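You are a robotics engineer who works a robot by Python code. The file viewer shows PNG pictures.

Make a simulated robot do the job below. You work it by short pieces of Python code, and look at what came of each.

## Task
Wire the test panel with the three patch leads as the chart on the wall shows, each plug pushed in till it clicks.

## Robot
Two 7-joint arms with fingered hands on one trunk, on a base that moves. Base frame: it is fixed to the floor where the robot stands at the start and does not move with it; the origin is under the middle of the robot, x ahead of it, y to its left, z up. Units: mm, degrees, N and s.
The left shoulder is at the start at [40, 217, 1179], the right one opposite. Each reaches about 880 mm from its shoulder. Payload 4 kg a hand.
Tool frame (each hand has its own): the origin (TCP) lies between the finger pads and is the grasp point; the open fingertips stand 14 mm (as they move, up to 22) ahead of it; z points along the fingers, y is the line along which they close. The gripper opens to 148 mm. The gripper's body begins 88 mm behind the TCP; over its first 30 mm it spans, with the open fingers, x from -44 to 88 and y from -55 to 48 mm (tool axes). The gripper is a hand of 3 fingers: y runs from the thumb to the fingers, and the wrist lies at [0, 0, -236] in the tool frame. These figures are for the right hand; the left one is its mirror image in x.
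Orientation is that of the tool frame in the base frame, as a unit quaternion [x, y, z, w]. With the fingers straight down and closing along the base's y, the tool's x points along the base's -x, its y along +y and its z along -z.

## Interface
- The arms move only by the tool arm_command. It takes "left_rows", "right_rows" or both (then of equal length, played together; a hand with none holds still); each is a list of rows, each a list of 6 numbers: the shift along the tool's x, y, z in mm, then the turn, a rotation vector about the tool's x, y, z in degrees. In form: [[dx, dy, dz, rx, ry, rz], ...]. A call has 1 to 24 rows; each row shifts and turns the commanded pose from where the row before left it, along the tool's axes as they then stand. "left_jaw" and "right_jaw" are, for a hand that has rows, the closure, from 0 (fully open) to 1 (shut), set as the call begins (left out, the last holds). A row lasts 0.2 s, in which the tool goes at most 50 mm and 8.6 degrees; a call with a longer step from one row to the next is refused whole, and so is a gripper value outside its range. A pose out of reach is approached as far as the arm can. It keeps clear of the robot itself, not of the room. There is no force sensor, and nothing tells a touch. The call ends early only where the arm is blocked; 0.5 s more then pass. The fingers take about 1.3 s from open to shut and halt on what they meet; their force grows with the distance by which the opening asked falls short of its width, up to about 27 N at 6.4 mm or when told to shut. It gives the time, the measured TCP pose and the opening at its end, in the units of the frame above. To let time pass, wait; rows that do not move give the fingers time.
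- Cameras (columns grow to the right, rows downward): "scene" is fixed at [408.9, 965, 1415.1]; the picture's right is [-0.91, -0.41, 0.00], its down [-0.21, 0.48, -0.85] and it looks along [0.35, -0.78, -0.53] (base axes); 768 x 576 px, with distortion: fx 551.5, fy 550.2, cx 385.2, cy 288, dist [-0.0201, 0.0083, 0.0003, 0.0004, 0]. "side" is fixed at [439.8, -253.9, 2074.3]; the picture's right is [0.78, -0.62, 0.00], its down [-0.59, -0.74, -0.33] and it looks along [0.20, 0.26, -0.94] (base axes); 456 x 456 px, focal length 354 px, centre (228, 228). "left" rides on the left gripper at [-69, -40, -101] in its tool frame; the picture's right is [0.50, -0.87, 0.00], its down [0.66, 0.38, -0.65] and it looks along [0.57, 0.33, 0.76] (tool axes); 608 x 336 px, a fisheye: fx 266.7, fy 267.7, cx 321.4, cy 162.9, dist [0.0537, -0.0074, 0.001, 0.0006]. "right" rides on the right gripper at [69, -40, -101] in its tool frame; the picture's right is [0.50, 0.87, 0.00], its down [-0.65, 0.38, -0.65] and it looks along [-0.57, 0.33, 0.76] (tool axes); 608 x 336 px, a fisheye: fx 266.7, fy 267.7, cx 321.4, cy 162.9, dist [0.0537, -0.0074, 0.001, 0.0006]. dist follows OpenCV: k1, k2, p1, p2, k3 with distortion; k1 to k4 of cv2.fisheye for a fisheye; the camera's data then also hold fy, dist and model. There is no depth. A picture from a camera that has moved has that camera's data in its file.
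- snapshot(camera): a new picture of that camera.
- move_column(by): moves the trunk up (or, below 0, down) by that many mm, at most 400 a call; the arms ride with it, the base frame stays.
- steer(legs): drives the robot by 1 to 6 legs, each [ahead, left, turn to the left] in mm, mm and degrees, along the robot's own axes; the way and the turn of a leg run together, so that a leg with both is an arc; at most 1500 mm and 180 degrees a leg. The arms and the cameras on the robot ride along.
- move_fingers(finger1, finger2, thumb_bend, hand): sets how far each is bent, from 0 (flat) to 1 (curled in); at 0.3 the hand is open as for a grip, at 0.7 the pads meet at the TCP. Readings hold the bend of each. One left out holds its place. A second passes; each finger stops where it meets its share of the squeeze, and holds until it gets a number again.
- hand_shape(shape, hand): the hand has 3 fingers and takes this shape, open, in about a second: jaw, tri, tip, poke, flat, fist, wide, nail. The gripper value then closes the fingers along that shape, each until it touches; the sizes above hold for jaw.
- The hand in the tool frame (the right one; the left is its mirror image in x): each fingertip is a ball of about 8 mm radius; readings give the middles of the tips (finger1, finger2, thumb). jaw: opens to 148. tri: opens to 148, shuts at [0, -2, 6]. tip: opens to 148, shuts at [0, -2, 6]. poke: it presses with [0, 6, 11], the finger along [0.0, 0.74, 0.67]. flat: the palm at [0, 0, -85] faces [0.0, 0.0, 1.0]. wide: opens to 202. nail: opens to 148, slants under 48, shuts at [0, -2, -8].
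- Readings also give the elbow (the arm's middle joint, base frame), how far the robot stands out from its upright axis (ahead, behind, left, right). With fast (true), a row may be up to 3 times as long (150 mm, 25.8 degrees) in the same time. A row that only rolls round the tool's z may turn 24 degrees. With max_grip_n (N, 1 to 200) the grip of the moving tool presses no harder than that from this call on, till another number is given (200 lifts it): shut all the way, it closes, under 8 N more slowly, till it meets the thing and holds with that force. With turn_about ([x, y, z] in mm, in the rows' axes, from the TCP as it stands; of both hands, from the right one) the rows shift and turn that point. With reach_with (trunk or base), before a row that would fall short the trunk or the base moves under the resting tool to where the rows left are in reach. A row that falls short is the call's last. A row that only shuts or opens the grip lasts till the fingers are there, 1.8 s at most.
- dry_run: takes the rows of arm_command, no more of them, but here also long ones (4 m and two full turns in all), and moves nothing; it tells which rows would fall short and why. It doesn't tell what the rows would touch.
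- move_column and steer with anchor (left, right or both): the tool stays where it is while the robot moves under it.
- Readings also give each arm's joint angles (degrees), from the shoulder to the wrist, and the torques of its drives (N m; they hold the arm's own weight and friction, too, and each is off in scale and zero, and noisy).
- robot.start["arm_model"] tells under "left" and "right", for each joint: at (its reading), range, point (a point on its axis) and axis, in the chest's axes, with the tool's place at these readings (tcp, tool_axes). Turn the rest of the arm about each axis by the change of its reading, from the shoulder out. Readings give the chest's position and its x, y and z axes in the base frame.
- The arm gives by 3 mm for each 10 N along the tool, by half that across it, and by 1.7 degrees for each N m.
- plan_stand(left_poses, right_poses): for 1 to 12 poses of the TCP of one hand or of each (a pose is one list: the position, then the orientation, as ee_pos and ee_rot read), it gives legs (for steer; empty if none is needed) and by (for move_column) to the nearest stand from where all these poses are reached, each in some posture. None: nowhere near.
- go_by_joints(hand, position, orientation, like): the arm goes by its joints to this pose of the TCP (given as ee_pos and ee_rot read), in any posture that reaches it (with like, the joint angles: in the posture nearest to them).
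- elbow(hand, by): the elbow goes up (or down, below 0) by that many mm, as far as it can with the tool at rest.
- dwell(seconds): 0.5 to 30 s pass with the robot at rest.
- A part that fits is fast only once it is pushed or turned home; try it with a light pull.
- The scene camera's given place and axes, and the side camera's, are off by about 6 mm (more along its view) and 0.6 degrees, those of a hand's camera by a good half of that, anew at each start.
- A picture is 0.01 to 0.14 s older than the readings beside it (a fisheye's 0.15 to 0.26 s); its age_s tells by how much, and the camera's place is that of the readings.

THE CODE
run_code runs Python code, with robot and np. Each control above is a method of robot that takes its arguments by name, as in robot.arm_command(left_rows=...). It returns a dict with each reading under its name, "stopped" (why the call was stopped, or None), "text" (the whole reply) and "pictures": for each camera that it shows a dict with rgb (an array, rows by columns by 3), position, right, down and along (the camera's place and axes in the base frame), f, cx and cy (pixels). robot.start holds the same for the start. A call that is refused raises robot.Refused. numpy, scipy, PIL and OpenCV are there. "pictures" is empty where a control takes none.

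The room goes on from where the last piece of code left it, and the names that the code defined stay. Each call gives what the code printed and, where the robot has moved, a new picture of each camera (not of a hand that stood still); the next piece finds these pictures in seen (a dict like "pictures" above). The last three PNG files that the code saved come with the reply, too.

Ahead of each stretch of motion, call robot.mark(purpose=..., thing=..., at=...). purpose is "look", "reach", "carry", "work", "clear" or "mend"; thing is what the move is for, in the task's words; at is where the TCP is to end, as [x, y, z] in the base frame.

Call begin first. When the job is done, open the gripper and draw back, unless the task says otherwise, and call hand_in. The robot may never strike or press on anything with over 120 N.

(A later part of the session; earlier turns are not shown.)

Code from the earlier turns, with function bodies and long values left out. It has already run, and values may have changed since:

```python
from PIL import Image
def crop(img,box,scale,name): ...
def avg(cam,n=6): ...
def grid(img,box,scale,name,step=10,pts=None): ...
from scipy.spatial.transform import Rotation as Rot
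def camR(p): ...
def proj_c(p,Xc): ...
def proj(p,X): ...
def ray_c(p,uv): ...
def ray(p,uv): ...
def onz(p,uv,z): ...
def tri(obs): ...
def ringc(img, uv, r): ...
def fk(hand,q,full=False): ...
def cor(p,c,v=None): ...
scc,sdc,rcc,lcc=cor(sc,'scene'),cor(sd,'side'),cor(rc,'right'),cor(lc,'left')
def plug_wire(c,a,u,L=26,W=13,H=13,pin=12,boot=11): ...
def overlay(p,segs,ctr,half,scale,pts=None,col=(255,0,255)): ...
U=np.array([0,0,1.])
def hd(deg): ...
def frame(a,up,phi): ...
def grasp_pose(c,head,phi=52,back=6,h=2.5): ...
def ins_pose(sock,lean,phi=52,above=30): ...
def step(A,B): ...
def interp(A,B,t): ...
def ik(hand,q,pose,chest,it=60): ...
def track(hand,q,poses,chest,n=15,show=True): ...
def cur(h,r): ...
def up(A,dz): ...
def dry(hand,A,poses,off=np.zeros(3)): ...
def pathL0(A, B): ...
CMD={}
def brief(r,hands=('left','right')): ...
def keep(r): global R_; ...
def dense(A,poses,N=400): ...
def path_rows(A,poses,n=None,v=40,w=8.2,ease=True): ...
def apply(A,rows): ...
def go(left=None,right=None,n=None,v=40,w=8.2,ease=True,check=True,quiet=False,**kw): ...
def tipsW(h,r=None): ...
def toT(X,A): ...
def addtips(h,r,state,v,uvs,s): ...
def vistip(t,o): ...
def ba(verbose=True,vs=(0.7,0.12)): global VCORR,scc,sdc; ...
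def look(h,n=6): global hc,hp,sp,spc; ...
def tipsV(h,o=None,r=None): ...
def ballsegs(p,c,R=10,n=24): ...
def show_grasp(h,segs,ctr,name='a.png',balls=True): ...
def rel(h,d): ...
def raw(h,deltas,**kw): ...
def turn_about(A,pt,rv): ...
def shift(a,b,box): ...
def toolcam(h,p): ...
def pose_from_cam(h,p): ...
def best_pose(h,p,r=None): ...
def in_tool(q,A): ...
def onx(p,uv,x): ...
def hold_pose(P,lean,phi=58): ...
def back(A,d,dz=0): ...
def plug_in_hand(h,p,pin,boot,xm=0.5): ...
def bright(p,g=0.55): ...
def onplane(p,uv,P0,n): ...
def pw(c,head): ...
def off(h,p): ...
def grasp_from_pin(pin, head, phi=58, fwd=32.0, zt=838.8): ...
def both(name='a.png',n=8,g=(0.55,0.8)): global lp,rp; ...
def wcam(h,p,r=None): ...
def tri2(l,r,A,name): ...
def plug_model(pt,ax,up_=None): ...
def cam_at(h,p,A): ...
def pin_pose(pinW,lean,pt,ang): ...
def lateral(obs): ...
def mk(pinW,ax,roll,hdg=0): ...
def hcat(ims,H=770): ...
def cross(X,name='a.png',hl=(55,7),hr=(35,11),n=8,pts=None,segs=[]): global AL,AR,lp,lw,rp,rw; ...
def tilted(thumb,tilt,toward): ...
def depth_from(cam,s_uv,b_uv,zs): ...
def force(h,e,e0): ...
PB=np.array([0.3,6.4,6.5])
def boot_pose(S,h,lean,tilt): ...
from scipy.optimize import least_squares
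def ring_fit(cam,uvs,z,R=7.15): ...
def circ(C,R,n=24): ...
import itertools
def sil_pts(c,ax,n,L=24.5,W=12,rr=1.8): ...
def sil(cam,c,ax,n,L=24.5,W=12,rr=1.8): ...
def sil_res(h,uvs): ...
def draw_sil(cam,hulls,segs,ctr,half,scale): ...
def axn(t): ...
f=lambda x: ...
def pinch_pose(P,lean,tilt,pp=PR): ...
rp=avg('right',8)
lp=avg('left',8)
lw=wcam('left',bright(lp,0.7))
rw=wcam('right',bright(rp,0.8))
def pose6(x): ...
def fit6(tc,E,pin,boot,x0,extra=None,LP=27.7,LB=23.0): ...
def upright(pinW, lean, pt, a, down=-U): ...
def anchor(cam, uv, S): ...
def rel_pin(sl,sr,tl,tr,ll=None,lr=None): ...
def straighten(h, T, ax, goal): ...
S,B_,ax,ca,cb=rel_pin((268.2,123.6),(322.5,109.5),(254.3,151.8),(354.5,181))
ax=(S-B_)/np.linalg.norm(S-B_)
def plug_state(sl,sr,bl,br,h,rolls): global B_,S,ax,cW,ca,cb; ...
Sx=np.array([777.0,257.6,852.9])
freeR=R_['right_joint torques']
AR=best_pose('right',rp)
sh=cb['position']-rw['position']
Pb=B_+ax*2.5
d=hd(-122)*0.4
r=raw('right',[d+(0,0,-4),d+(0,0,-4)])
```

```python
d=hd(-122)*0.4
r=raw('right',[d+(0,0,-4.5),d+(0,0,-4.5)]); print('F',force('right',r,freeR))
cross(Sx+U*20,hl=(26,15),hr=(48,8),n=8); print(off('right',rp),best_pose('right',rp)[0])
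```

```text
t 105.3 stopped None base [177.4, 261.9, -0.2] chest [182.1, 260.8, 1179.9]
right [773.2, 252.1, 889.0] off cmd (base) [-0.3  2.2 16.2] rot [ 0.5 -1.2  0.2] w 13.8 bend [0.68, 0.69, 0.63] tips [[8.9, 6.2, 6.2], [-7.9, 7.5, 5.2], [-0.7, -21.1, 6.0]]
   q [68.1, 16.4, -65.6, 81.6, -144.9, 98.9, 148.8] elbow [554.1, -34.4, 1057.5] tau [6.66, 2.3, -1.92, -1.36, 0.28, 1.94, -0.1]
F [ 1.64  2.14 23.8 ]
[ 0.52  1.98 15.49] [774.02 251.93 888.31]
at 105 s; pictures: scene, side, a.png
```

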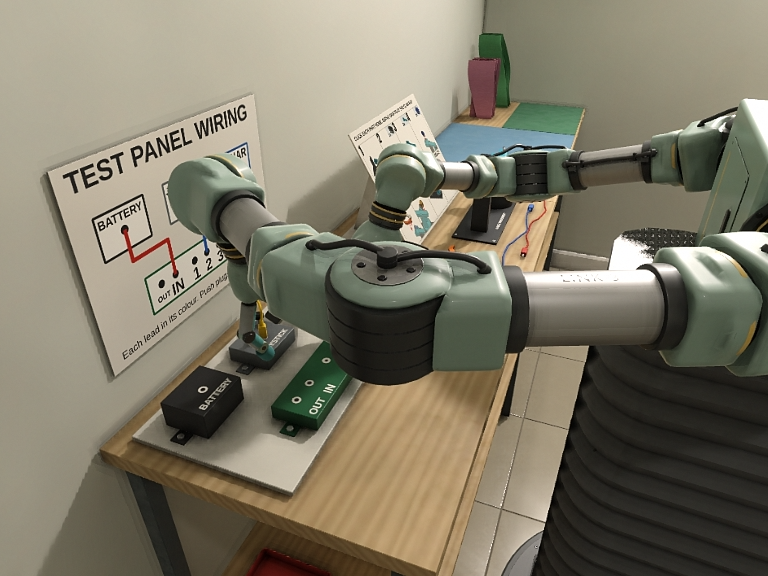

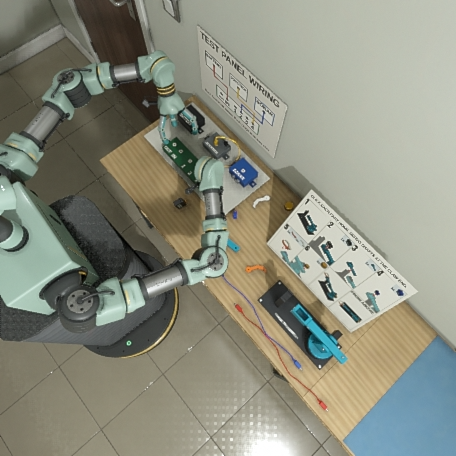

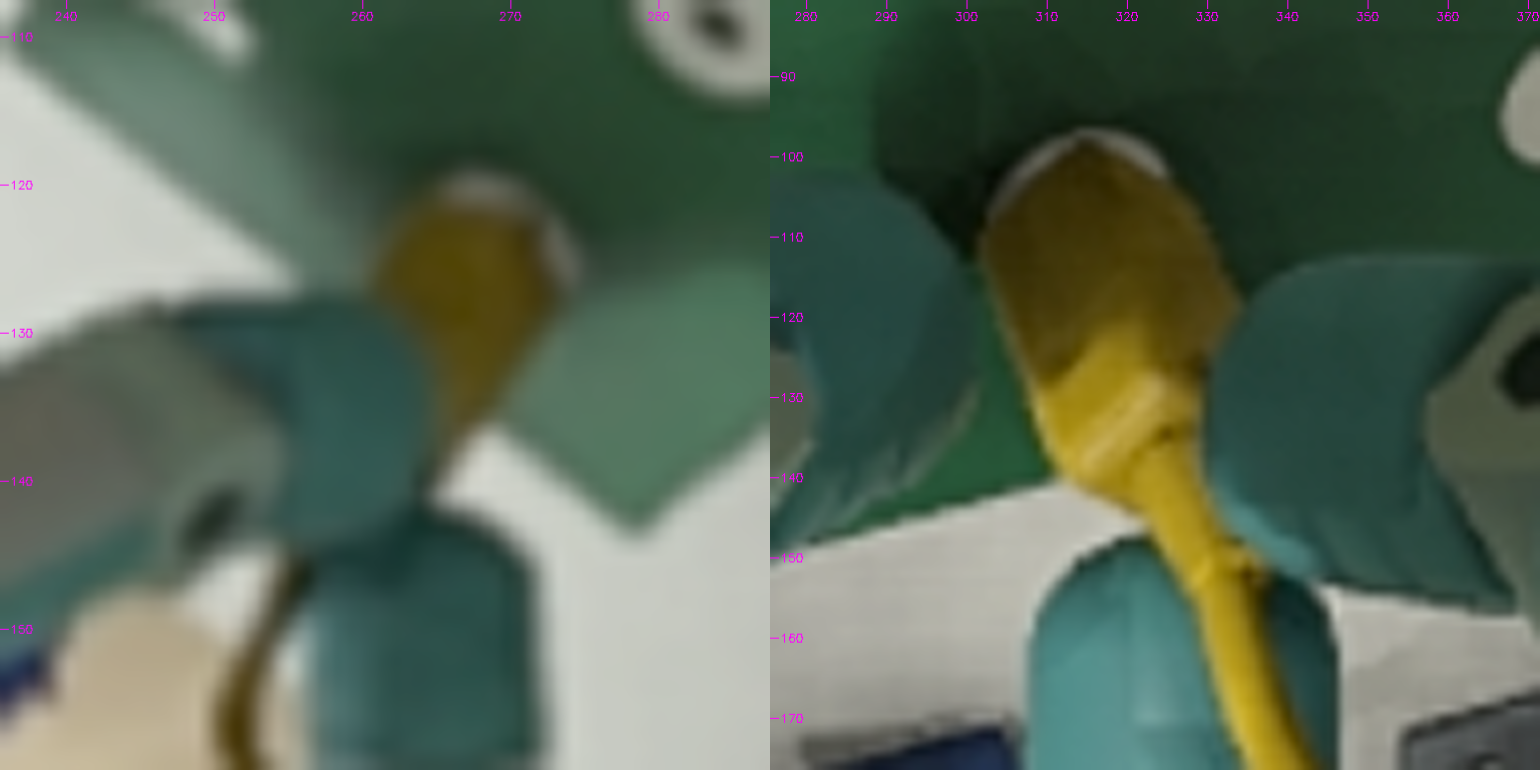

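```python
robot.mark(purpose='work',thing='yellow plug in socket 4 (light pull)',at=(CMD['right'][0]+U*6).round().tolist())
raw('right',[(0,0,7),(0,0,7.5)])
d=hd(-122)*1.0
r=raw('right',[(0,0,0),d+(0,0,-6),d+(0,0,-7)],right_jaw=0.83); freeR=r['right_joint torques']
r=keep(robot.move_fingers(finger1=0.70,finger2=0.70,hand='right')); brief(r,['right']); print('F',force('right',r,freeR))
cross(Sx+U*20,hl=(26,15),hr=(48,8),n=6,name='b.png'); print(off('right',rp),best_pose('right',rp)[0])
r=raw('right',[(0,0,3),(0,0,3.5)]); print('F',force('right',r,freeR))
cross(Sx+U*20,hl=(26,15),hr=(48,8),n=6); print(off('right',rp),best_pose('right',rp)[0])
```

```text
t 106.3 stopped None base [177.4, 261.9, -0.2] chest [185.2, 262.4, 1178.9]
right [773.6, 251.3, 890.3] off cmd (base) [0.1 1.4 3. ] rot [-0.  -0.2  0.3] w 13.8 bend [0.69, 0.68, 0.63] tips [[7.9, 7.6, 6.1], [-10.9, 7.0, 6.4], [-0.7, -21.1, 6.0]]
   q [68.9, 16.3, -66.0, 81.7, -144.5, 100.2, 148.9] elbow [555.8, -35.7, 1058.7] tau [19.49, 2.11, 6.14, 2.11, -0.31, 0.07, -0.06]
t 107.6 stopped None base [177.4, 261.8, -0.1] chest [185.4, 262.0, 1179.0]
right [772.6, 248.3, 875.9] off cmd (base) [0.2 0.  1.6] rot [-0.1 -0.1  0.1] w 25.1 bend [0.63, 0.63, 0.63] tips [[17.8, 10.0, 6.3], [-18.0, 10.2, 5.8], [0.0, -20.7, 6.5]]
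   q [67.4, 16.6, -66.1, 81.5, -145.0, 99.0, 148.8] elbow [549.8, -36.9, 1054.0] tau [19.7, 0.17, 6.56, 2.72, 0.05, -0.28, -0.02]
t 108.5 stopped None base [177.4, 261.9, -0.1] chest [184.9, 262.6, 1179.1]
right [772.3, 250.9, 877.6] off cmd (base) [-0.1  2.6  3.3] rot [ 0.  -0.3  0.2] w 14.1 bend [0.65, 0.67, 0.63] tips [[12.9, 4.9, 10.6], [-10.4, 4.0, 7.7], [0.0, -20.7, 6.5]]
   q [67.5, 16.5, -66.0, 81.5, -144.9, 99.0, 148.8] elbow [553.2, -34.3, 1055.3] tau [18.54, 1.55, 5.1, 1.87, -0.11, 0.29, -0.1]
F [0.92 2.54 2.4 ]
[0.01 1.85 2.89] [772.46 250.1  877.2 ]
t 109.4 stopped None base [177.4, 261.9, -0.1] chest [186.5, 261.4, 1179.7]
right [772.6, 249.0, 880.6] off cmd (base) [ 0.2  0.7 -0.2] rot [-0.1 -0.   0.2] w 14.1 bend [0.65, 0.67, 0.63] tips [[13.2, 6.2, 10.4], [-10.4, 4.0, 7.7], [0.0, -20.7, 6.5]]
   q [67.9, 16.6, -66.2, 81.8, -144.8, 99.6, 149.0] elbow [555.5, -37.2, 1057.0] tau [22.75, 1.29, 7.94, 3.46, -0.09, -0.11, -0.01]
F [ 1.56  3.05 -6.08]
[ 0.37  0.02 -0.84] [772.81 248.27 879.98]
at 109 s; pictures: scene, right, side, b.png, a.png
```

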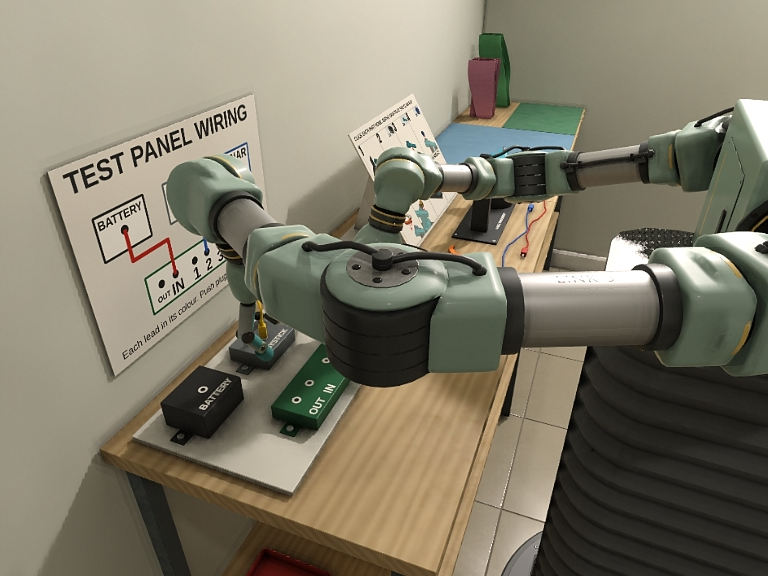

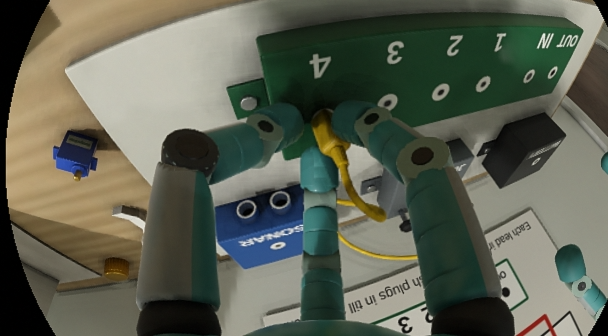

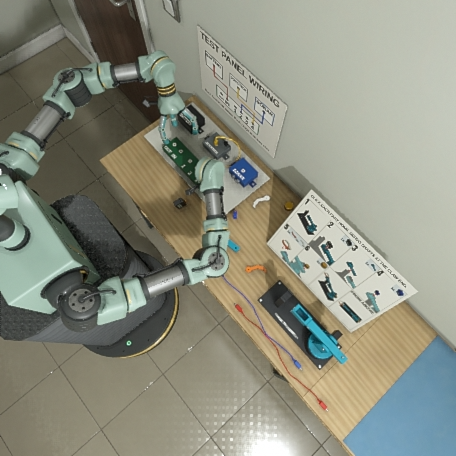

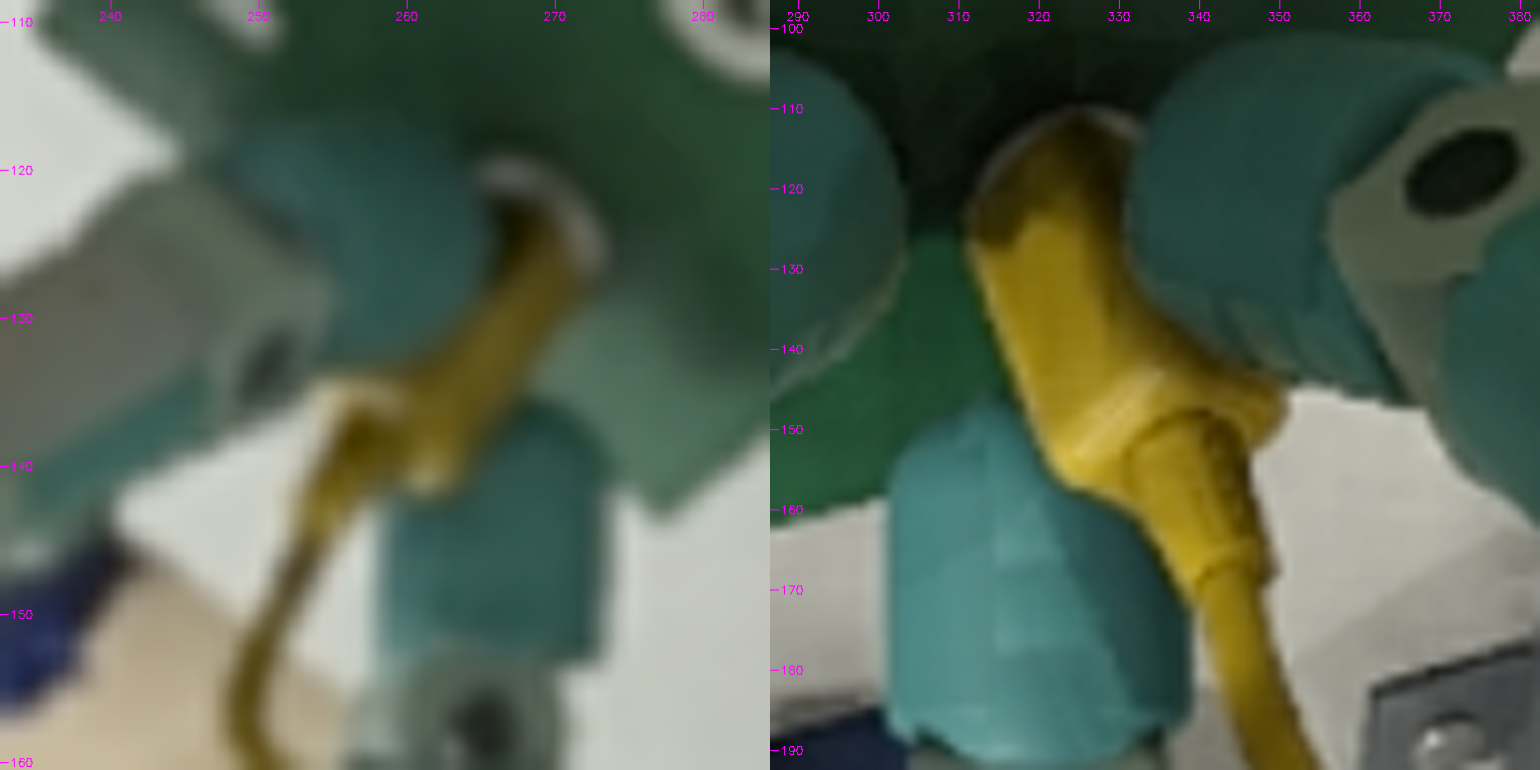

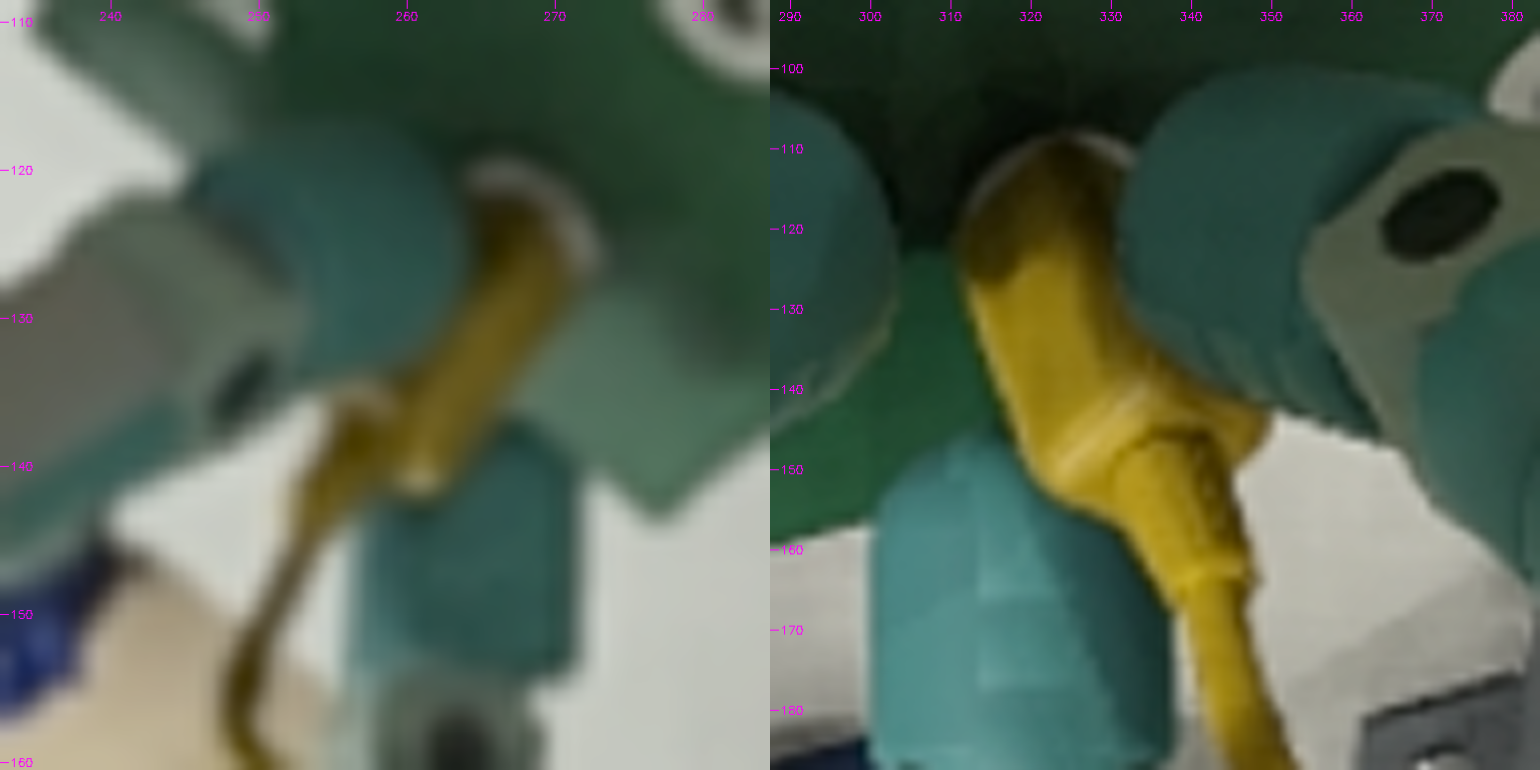

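```python
W=(np.array([625,60,990.]),frame(-U,hd(-80),90-5))
robot.mark(purpose='clear',thing='yellow plug in socket 4',at=W[0].tolist())
A0=CMD['right']
rows=[[0]*6,step(A0,up(A0,4)).round(3).tolist()]; A1=apply(A0,rows)
rows+=[np.round(x,3).tolist() for x in path_rows(A1,[(A1[0]+[-5,-7,42],A1[1]),(A1[0]+[-30,-40,85],interp(A1,W,0.2)[1]),W],None,36,8.2)]
t=robot.dry_run(right_rows=rows)['text']; print(len(rows),t)
if t.startswith('every'):
    r=keep(robot.arm_command(right_rows=rows,right_jaw=0.45)); CMD['right']=apply(A0,rows); brief(r)
    SV=np.array([625,262,838.]); cross(SV,hl=(36,11),hr=(36,11),n=8)
    sdp=avg('side',8); Image.fromarray(grid(sdp['rgb'],(160,180,200,220),18,None,5)).save('b.png')
```

```text
12 every row is in reach
right fingertips at the last pose, as now bent (base frame): [[610.0, 65.0, 983.0], [634.0, 67.0, 984.0], [628.0, 41.0, 984.0]]
t 114.1 stopped None base [177.4, 261.9, -0.1] chest [186.4, 260.8, 1181.2]
left [777.8, 440.3, 973.3] off cmd (base) [-2.2  0.3  1.3] rot [ 0.3 -0.2  0.2] w 105.1 bend [0.42, 0.42, 0.41] tips [[-51.6, 29.6, 6.2], [52.0, 29.7, 6.2], [-0.9, -59.8, 6.8]]
   q [88.8, 32.1, -84.3, 62.2, -104.4, 107.1, 68.6] elbow [545.8, 643.9, 1172.9] tau [21.47, 0.26, 5.93, 0.48, 0.25, 0.21, 0.0]
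right [624.8, 60.6, 991.9] off cmd (base) [-0.2  0.6  1.9] rot [-0.3 -0.2 -0. ] w 81.9 bend [0.48, 0.48, 0.48] tips [[42.6, 24.6, 5.9], [-41.6, 24.3, 6.2], [0.2, -48.1, 6.7]]
   q [87.0, 46.0, -76.3, 114.3, -125.9, 119.9, 107.7] elbow [492.3, -201.3, 1173.5] tau [15.85, 0.53, 7.11, -0.06, 0.1, 0.04, -0.05]
at 114 s; pictures: scene, right, side, a.png, b.png
```

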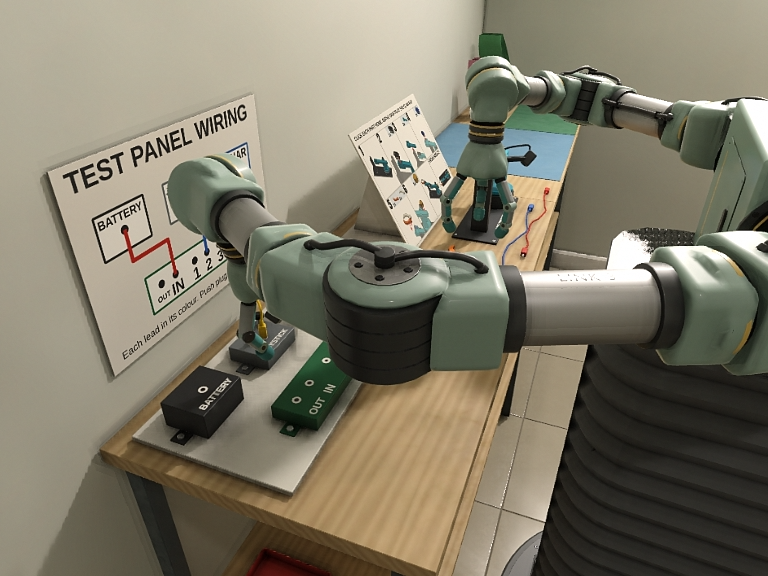

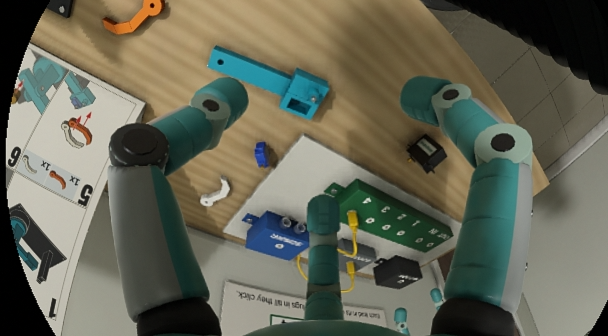

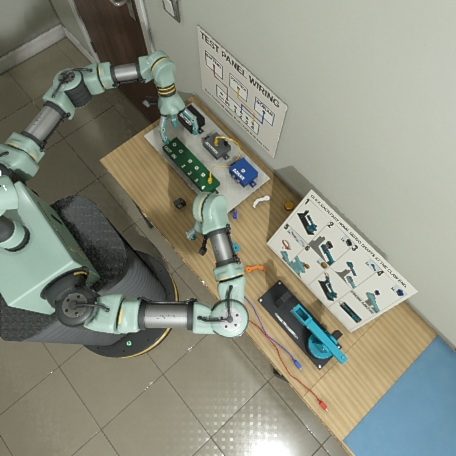

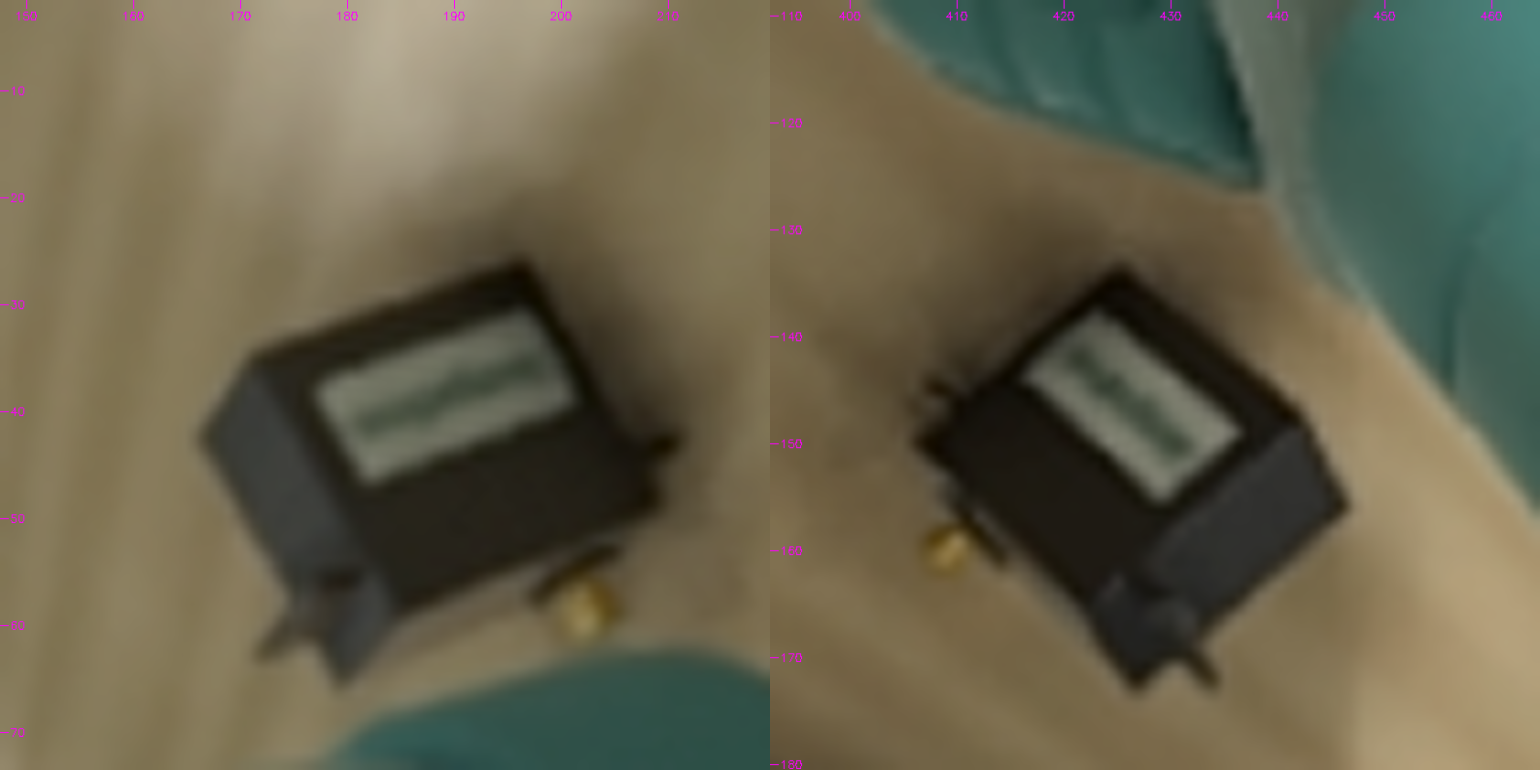

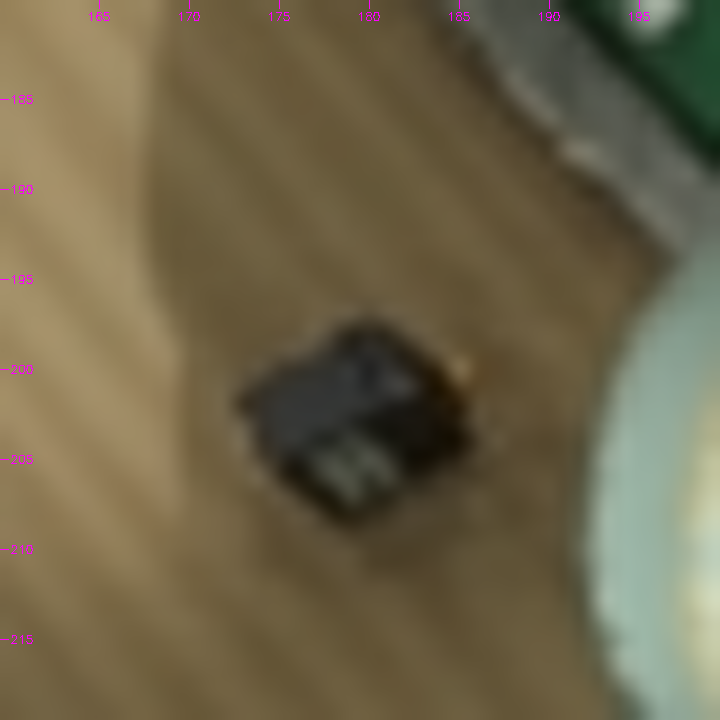

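```python
def svpt(x,l,w,h,dims):
    Rm=Rot.from_euler('ZYX',x[3:6],degrees=True).as_matrix(); return x[:3]+Rm@(np.array([l,w,h])*dims/2)
obs=[(lw,(1,1,-1),(196.3,26)),(lw,(-1,1,-1),(171,35)),(lw,(-1,-1,-1),(166,42.5)),(lw,(-1,-1,1),(179.5,65.8)),(lw,(-1,1,1),(184.5,59.5)),(lw,(1,1,1),(209,49)),
     (rw,(1,-1,-1),(425.3,133)),(rw,(-1,-1,-1),(442.3,148)),(rw,(-1,1,-1),(446.7,156)),(rw,(-1,1,1),(426.7,173)),(rw,(-1,-1,1),(422.5,165.5)),(rw,(1,-1,1),(406,150))]
f=lambda x: np.concatenate([proj(c,svpt(x,*k,x[6:9]))[0]-u for c,k,u in obs])
s=least_squares(f,[625,262,843,0,75,0,40,20,37]); xs=s.x; print(xs.round(1),s.fun.round(1))
for k in itertools.product((-1,1),repeat=3): print(k,svpt(xs,*k,xs[6:]).round(1))
print('horn',tri([(lw,np.array([202,58.5])),(rw,np.array([409,160]))]))
def boxsegs(x,dims):
    K=list(itertools.product((-1,1),repeat=3)); return [(svpt(x,*a,dims),svpt(x,*b,dims)) for a in K for b in K if a<b and sum(i!=j for i,j in zip(a,b))==1]
x0=np.array([607,263,820.4+xs[8]/2,0,0,0])
a=overlay(bright(scc,0.7),boxsegs(x0,xs[6:]),x0[:3],24,16); b=overlay(bright(sdc,0.7),boxsegs(x0,xs[6:]),x0[:3],13,29)
Image.fromarray(hcat([a,b])).save('a.png')
a=overlay(bright(scc,0.7),[],x0[:3],24,16); b=overlay(bright(sdc,0.7),[],x0[:3],13,29)
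Image.fromarray(hcat([a,b])).save('b.png')
```

```text
[635.1 262.8 843.9 -15.6  75.2  -3.   38.8  17.7  34.4] [-0.1  0.1 -0.4 -0.3 -0.3 -0.3 -0.4 -0.1 -0.  -0.4  0.2 -0.1 -0.2  0.5  0.   0.  -0.4 -0.  -0.2  0.  -0.7  0.2  0.1 -0.2]
(-1, -1, -1) [612.1 259.1 858.4]
(-1, -1, 1) [644.6 251.9 867.2]
(-1, 1, -1) [616.  276.3 858.1]
(-1, 1, 1) [648.5 269.1 866.9]
(1, -1, -1) [621.7 256.4 820.8]
(1, -1, 1) [654.2 249.2 829.6]
(1, 1, -1) [625.6 273.7 820.6]
(1, 1, 1) [658.1 266.4 829.4]
horn (array([658.94, 256.88, 840.71]), [array([0.09, 0.11]), array([ 0.12, -0.06])])
at 114 s; pictures: a.png, b.png
```

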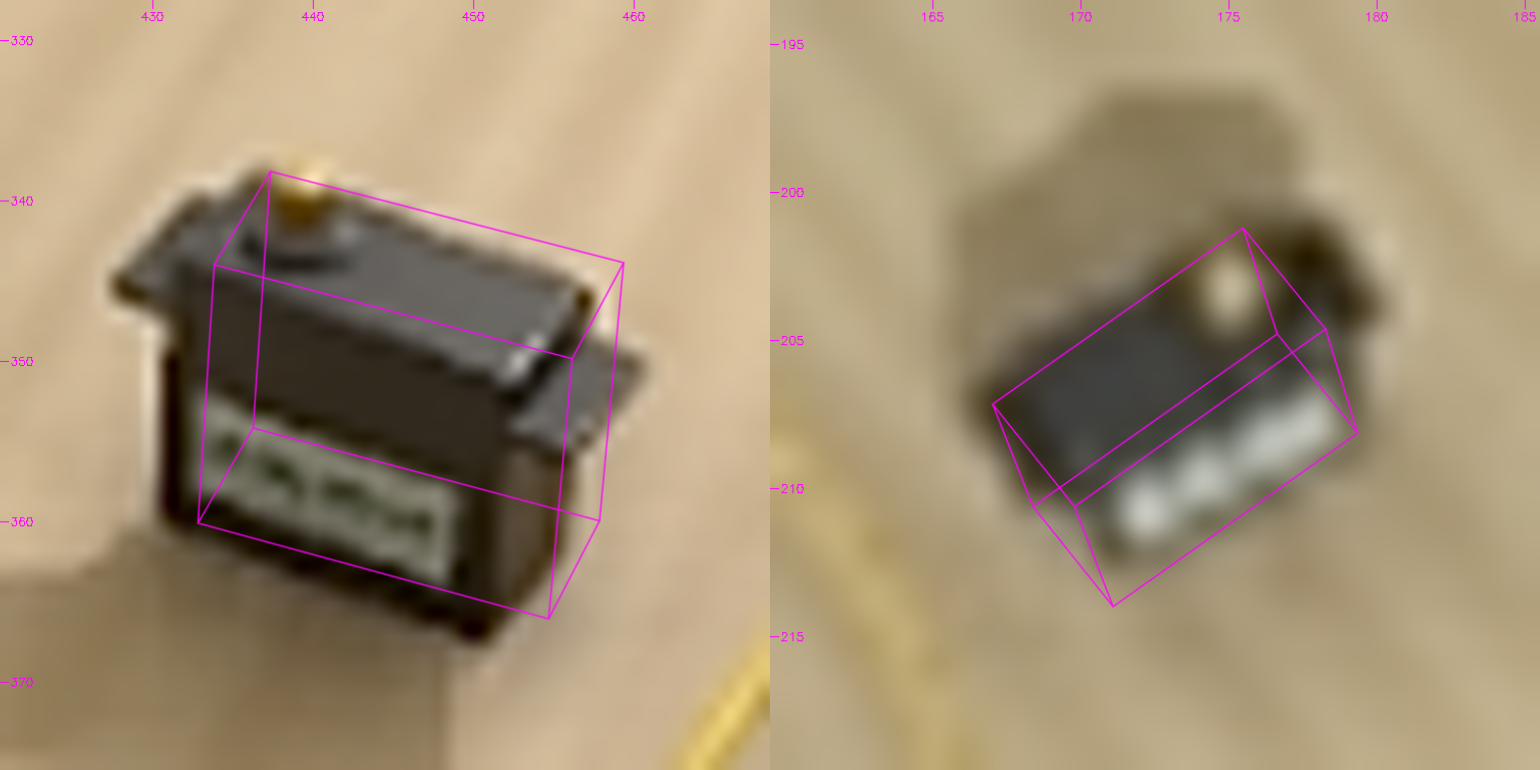

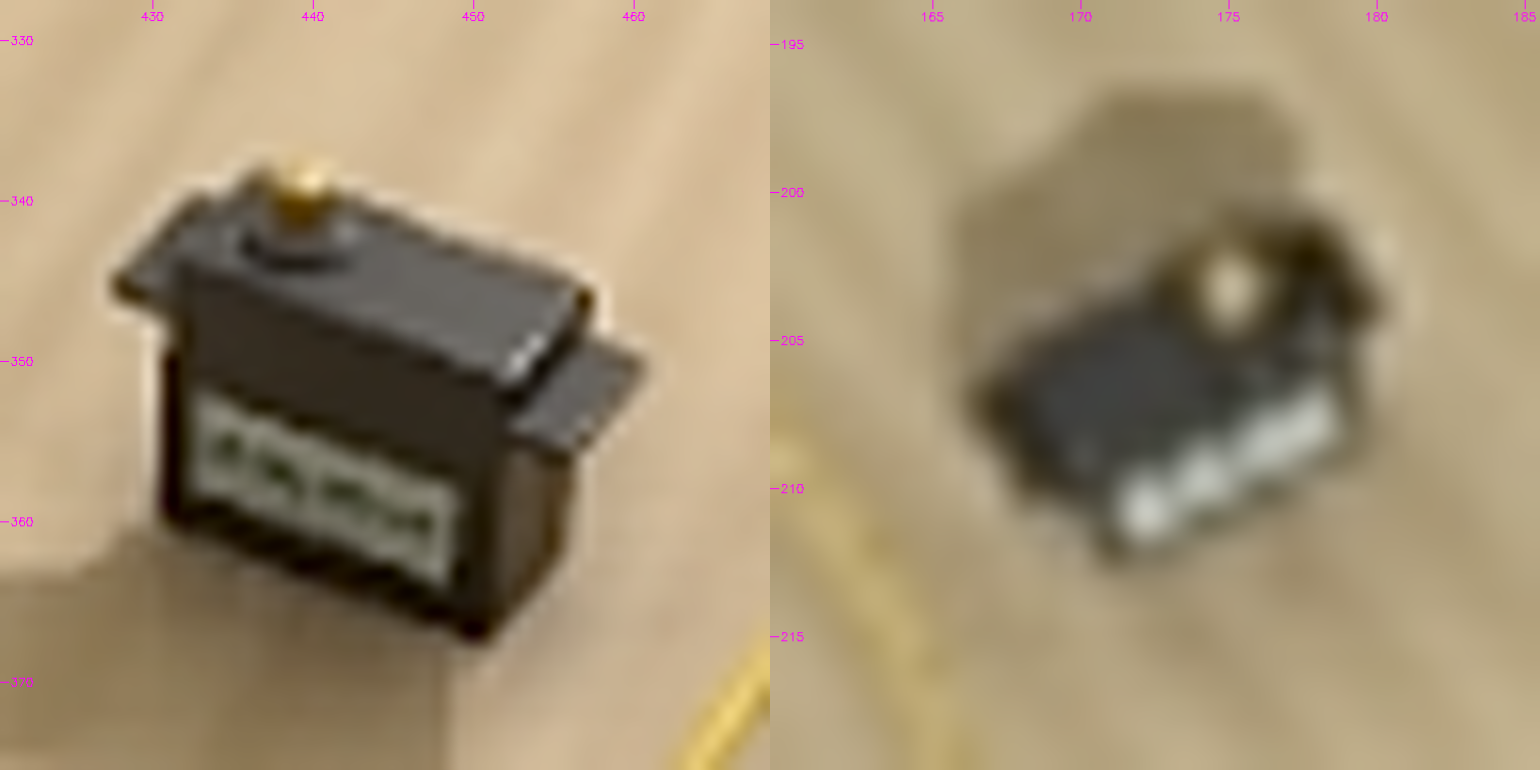

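```python
Ed=np.array([623.6,265.0,820.6]); hs=-12.8
Ps=svpt(xs,-2/19.4,0,8/17.2,xs[6:]); print(Ps)
PS=np.array([0,9.6,6.5]); oL=np.array([-1.3,0.8,2.0])
G=pinch_pose(Ps-oL,hs,10,PS)
W1=(np.array([700,330,950.]),frame(-U,hd(20),90-15))
wps=[W1,up(G,55),up(G,22),G]
arc=[]
for t in np.linspace(0,1,6)[1:]:
    P=Ed+Rot.from_rotvec(hd(hs+90)*np.radians(-75*t)).apply(Ps-Ed); arc.append(pinch_pose(P-oL,hs,10-68*t,PS)); print(P.round(1))
track('left',R_['left_joint angles'],wps+arc,np.array(R_['chest position']))
print(dry('left',CMD['left'],wps+arc))
```

```text
[642.15 261.22 847.86]
[634.6 262.9 851.8]
[626.4 264.8 853.7]
[617.9 266.7 853.3]
[609.9 268.5 850.6]
[602.8 270.2 845.9]
left [700. 330. 950.] q [  92.   18.  -95.   75. -108.  110.   40.] err 0.1 worst 0.2 elbow [ 578.  565. 1192.] wrist [ 757.  351. 1178.]
left [654. 258. 906.] q [  90.    9.  -99.   82. -113.  104.   27.] err 0.0 worst 0.1 elbow [ 587.  504. 1179.] wrist [ 694.  249. 1138.]
left [654. 258. 873.] q [  87.    8. -100.   81. -114.  102.   28.] err 0.0 worst 0.0 elbow [ 586.  502. 1157.] wrist [ 694.  249. 1105.]
left [654. 258. 851.] q [  84.    8. -101.   80. -115.  100.   28.] err 0.0 worst 0.0 elbow [ 585.  500. 1142.] wrist [ 694.  249. 1083.]
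left [645. 260. 857.] q [  85.   13. -100.   98. -128.   94.   46.] err 0.1 worst 0.1 elbow [ 582.  533. 1145.] wrist [ 630.  263. 1092.]
left [635. 262. 861.] q [  85.   16. -103.  113. -145.   93.   62.] err 0.1 worst 0.1 elbow [ 579.  551. 1146.] wrist [ 567.  278. 1086.]
left [624. 265. 862.] q [  91.   13. -116.  125. -163.   92.   83.] err 0.2 worst 0.2 elbow [ 583.  537. 1174.] wrist [ 507.  292. 1064.]
left [613. 267. 860.] q [ 112.  -18. -147.  132. -164.   82.  142.] err 45.7 worst 45.7 elbow [ 549.  353. 1288.] wrist [ 442.  284. 1039.]
left [604. 269. 856.] q [ 107.  -23. -147.  135. -164.  105.  151.] err 110.7 worst 110.7 elbow [ 544.  321. 1257.] wrist [ 400.  280. 1021.]
left hand would fall short: row 8, 9 (row 8: joint 5 at its end (1 is at the shoulder); short by 7.0 mm and 9.0 degrees; another posture of the arm reaches the last pose; with reach_with the robot looks for a place from which the rows are in reach)
left fingertips at the last pose, as now bent (base frame): [[604.0, 323.0, 827.0], [582.0, 222.0, 827.0], [639.0, 262.0, 904.0]]
at 114 s; pictures: scene, side
```

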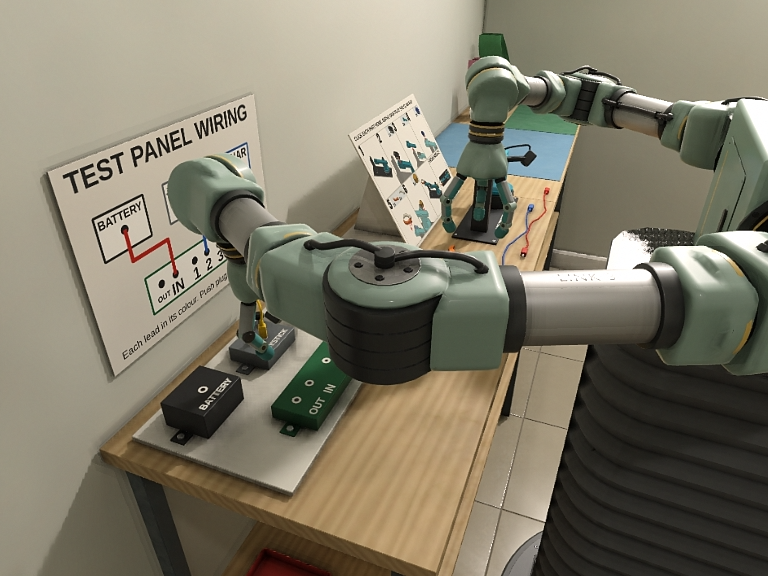

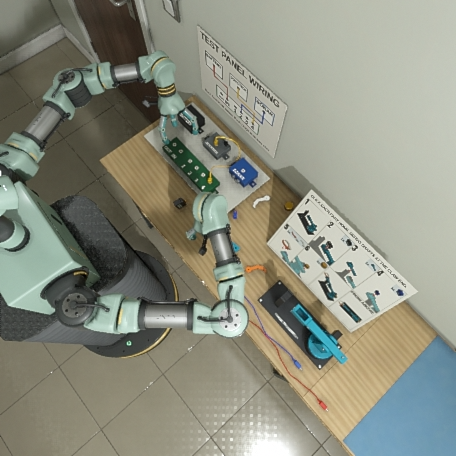

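```python
G=pinch_pose(Ps-oL,hs,6,PS)
wps=[W1,up(G,55),up(G,22),G]
robot.mark(purpose='mend',thing='black servo tipped by the yellow cable',at=G[0].round().tolist())
r=go(left=wps,v=34,left_jaw=0.62); freeL=R_['left_joint torques']
SV=xs[:3]; cross(SV,hl=(80,5),hr=(40,10),n=6,segs=boxsegs(xs,xs[6:])); print(off('left',lp))
A=best_pose('left',lp); print('pinch',A[0]+A[1]@PS,'tips',tipsW('left'))
```

```text
rows 14
t 118.2 stopped None base [177.4, 261.9, -0.1] chest [184.8, 258.7, 1179.0]
left [653.1, 258.1, 852.7] off cmd (base) [-0.3 -0.   1.4] rot [ 0.1 -0.5  0.1] w 55.5 bend [0.55, 0.55, 0.55] tips [[-31.5, 17.9, 6.1], [31.0, 17.9, 5.9], [-0.1, -36.2, 6.5]]
   q [85.0, 10.8, -99.2, 87.5, -119.9, 98.7, 34.1] elbow [583.5, 512.1, 1144.4] tau [19.82, 0.32, 6.35, 0.18, -0.03, 0.04, -0.04]
[-0.06  0.49  1.45]
pinch [643.43 260.87 847.24] tips [[642.07 292.89 848.47]
 [628.35 231.91 848.46]
 [687.66 250.45 842.72]]
at 118 s; pictures: scene, left, side, a.png
```

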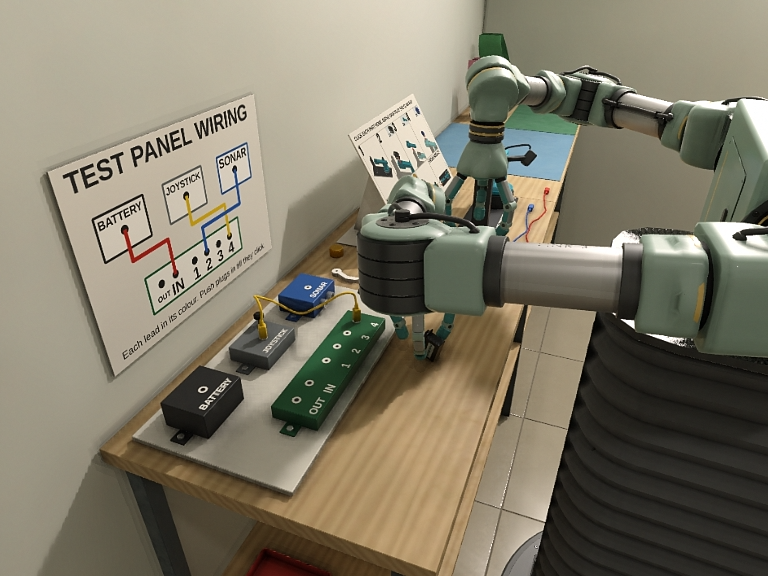

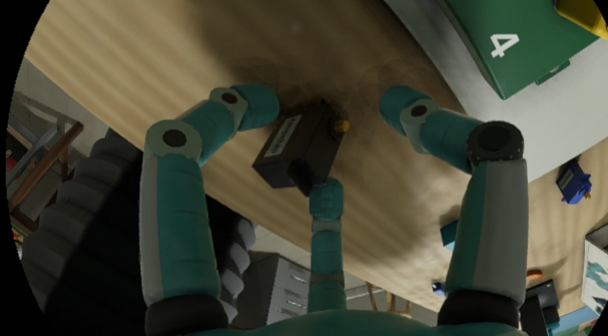

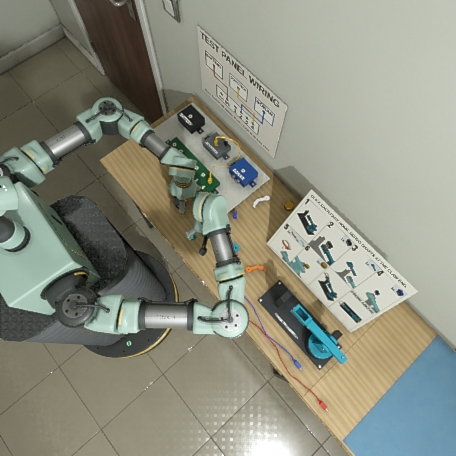

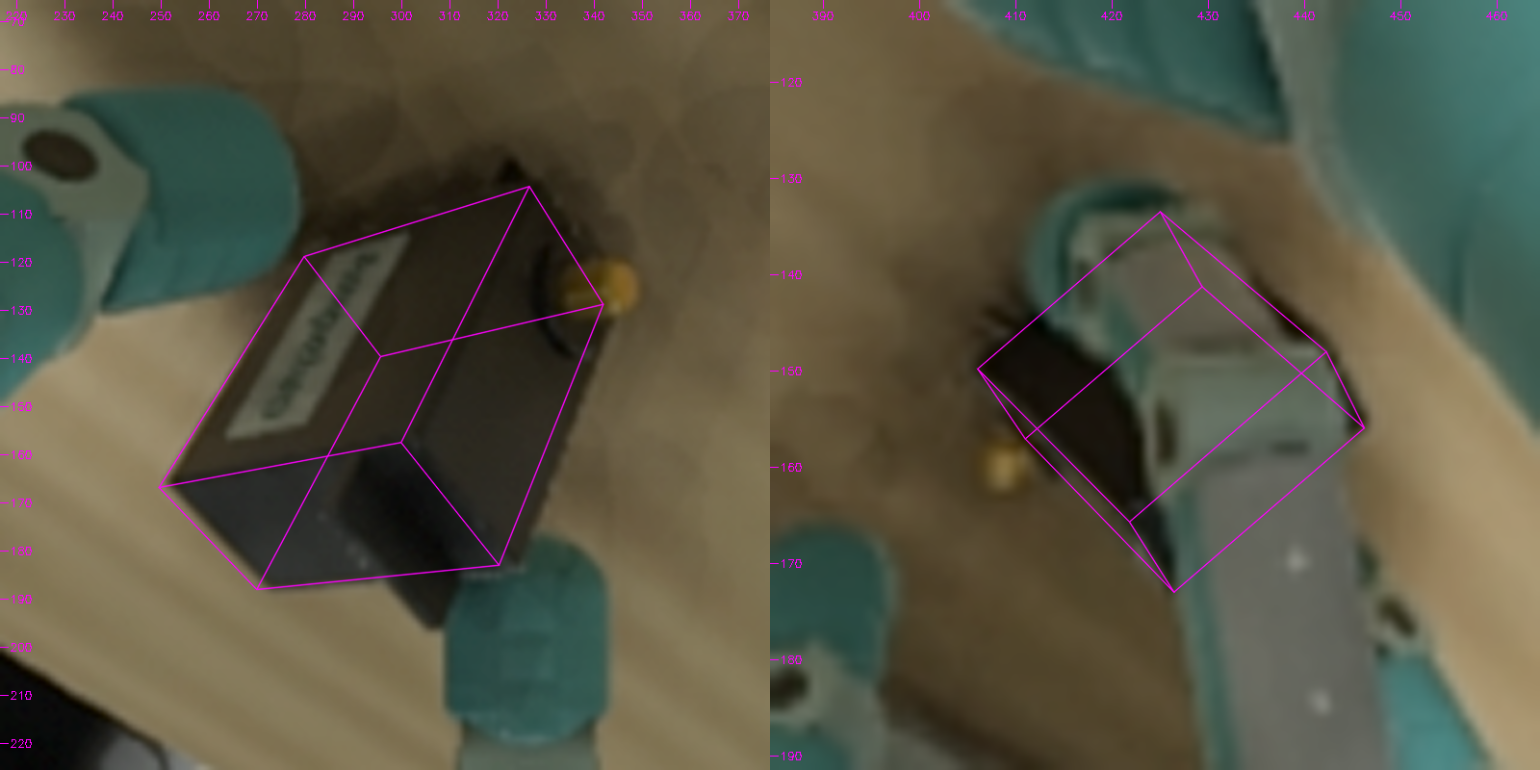

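```python
r=keep(robot.move_fingers(finger1=0.66,finger2=0.66,hand='left')); brief(r,['left']); print('F',force('left',r,freeL))
tp=tipsW('left'); print(tp)
if abs(r['left_fingertips'][0][0]-r['left_fingertips'][1][0])>29:
    o=np.array([0.0,0.4,1.5]); P0=CMD['left'][0]+o+CMD['left'][1]@PS
    arc=[]
    for t in np.linspace(0,1,7)[1:]:
        P=Ed+Rot.from_rotvec(hd(hs+90)*np.radians(-75*t)).apply(P0-Ed); arc.append(pinch_pose(P-o,hs,6-27*t,PS))
    robot.mark(purpose='mend',thing='black servo: stand it upright',at=arc[-1][0].round().tolist())
    r=go(left=arc,v=8); print('F',force('left',r,freeL))
xf=np.array([604.7,269.3,837.8,hs,0,0])
cross(xf[:3],hl=(80,5),hr=(40,10),n=6,segs=boxsegs(xf,xs[6:]))
```

```text
t 119.5 stopped None base [177.4, 261.9, -0.1] chest [184.5, 258.7, 1179.0]
left [652.9, 258.3, 853.1] off cmd (base) [-0.5  0.2  1.8] rot [ 0.1 -0.5  0.1] w 31.3 bend [0.64, 0.65, 0.55] tips [[-15.9, 7.8, 7.1], [15.3, 6.7, 7.8], [-0.1, -36.2, 6.5]]
   q [85.0, 10.8, -99.2, 87.5, -119.9, 98.7, 34.0] elbow [582.8, 516.9, 1141.9] tau [20.13, -0.23, 6.26, -0.03, -0.14, 0.02, -0.07]
F [-0.36  0.19  0.03]
[[648.15 275.69 846.84]
 [642.3  245.03 845.93]
 [687.46 250.65 843.12]]
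rows 7
t 121.5 stopped None base [177.4, 261.9, -0.1] chest [184.7, 258.9, 1178.8]
left [609.2, 267.5, 857.4] off cmd (base) [-0.9 -0.5  2.3] rot [ 0.1 -0.3  0.2] w 34.4 bend [0.64, 0.64, 0.55] tips [[-16.0, 11.3, 6.8], [15.8, 9.9, 5.9], [-0.1, -36.2, 6.5]]
   q [85.2, 17.0, -105.3, 122.5, -154.4, 97.6, 69.2] elbow [577.9, 552.6, 1141.2] tau [16.32, 0.92, 5.17, 0.89, -0.19, 0.38, 0.01]
F [-0.38  0.17  4.99]
at 121 s; pictures: scene, left, side, a.png
```

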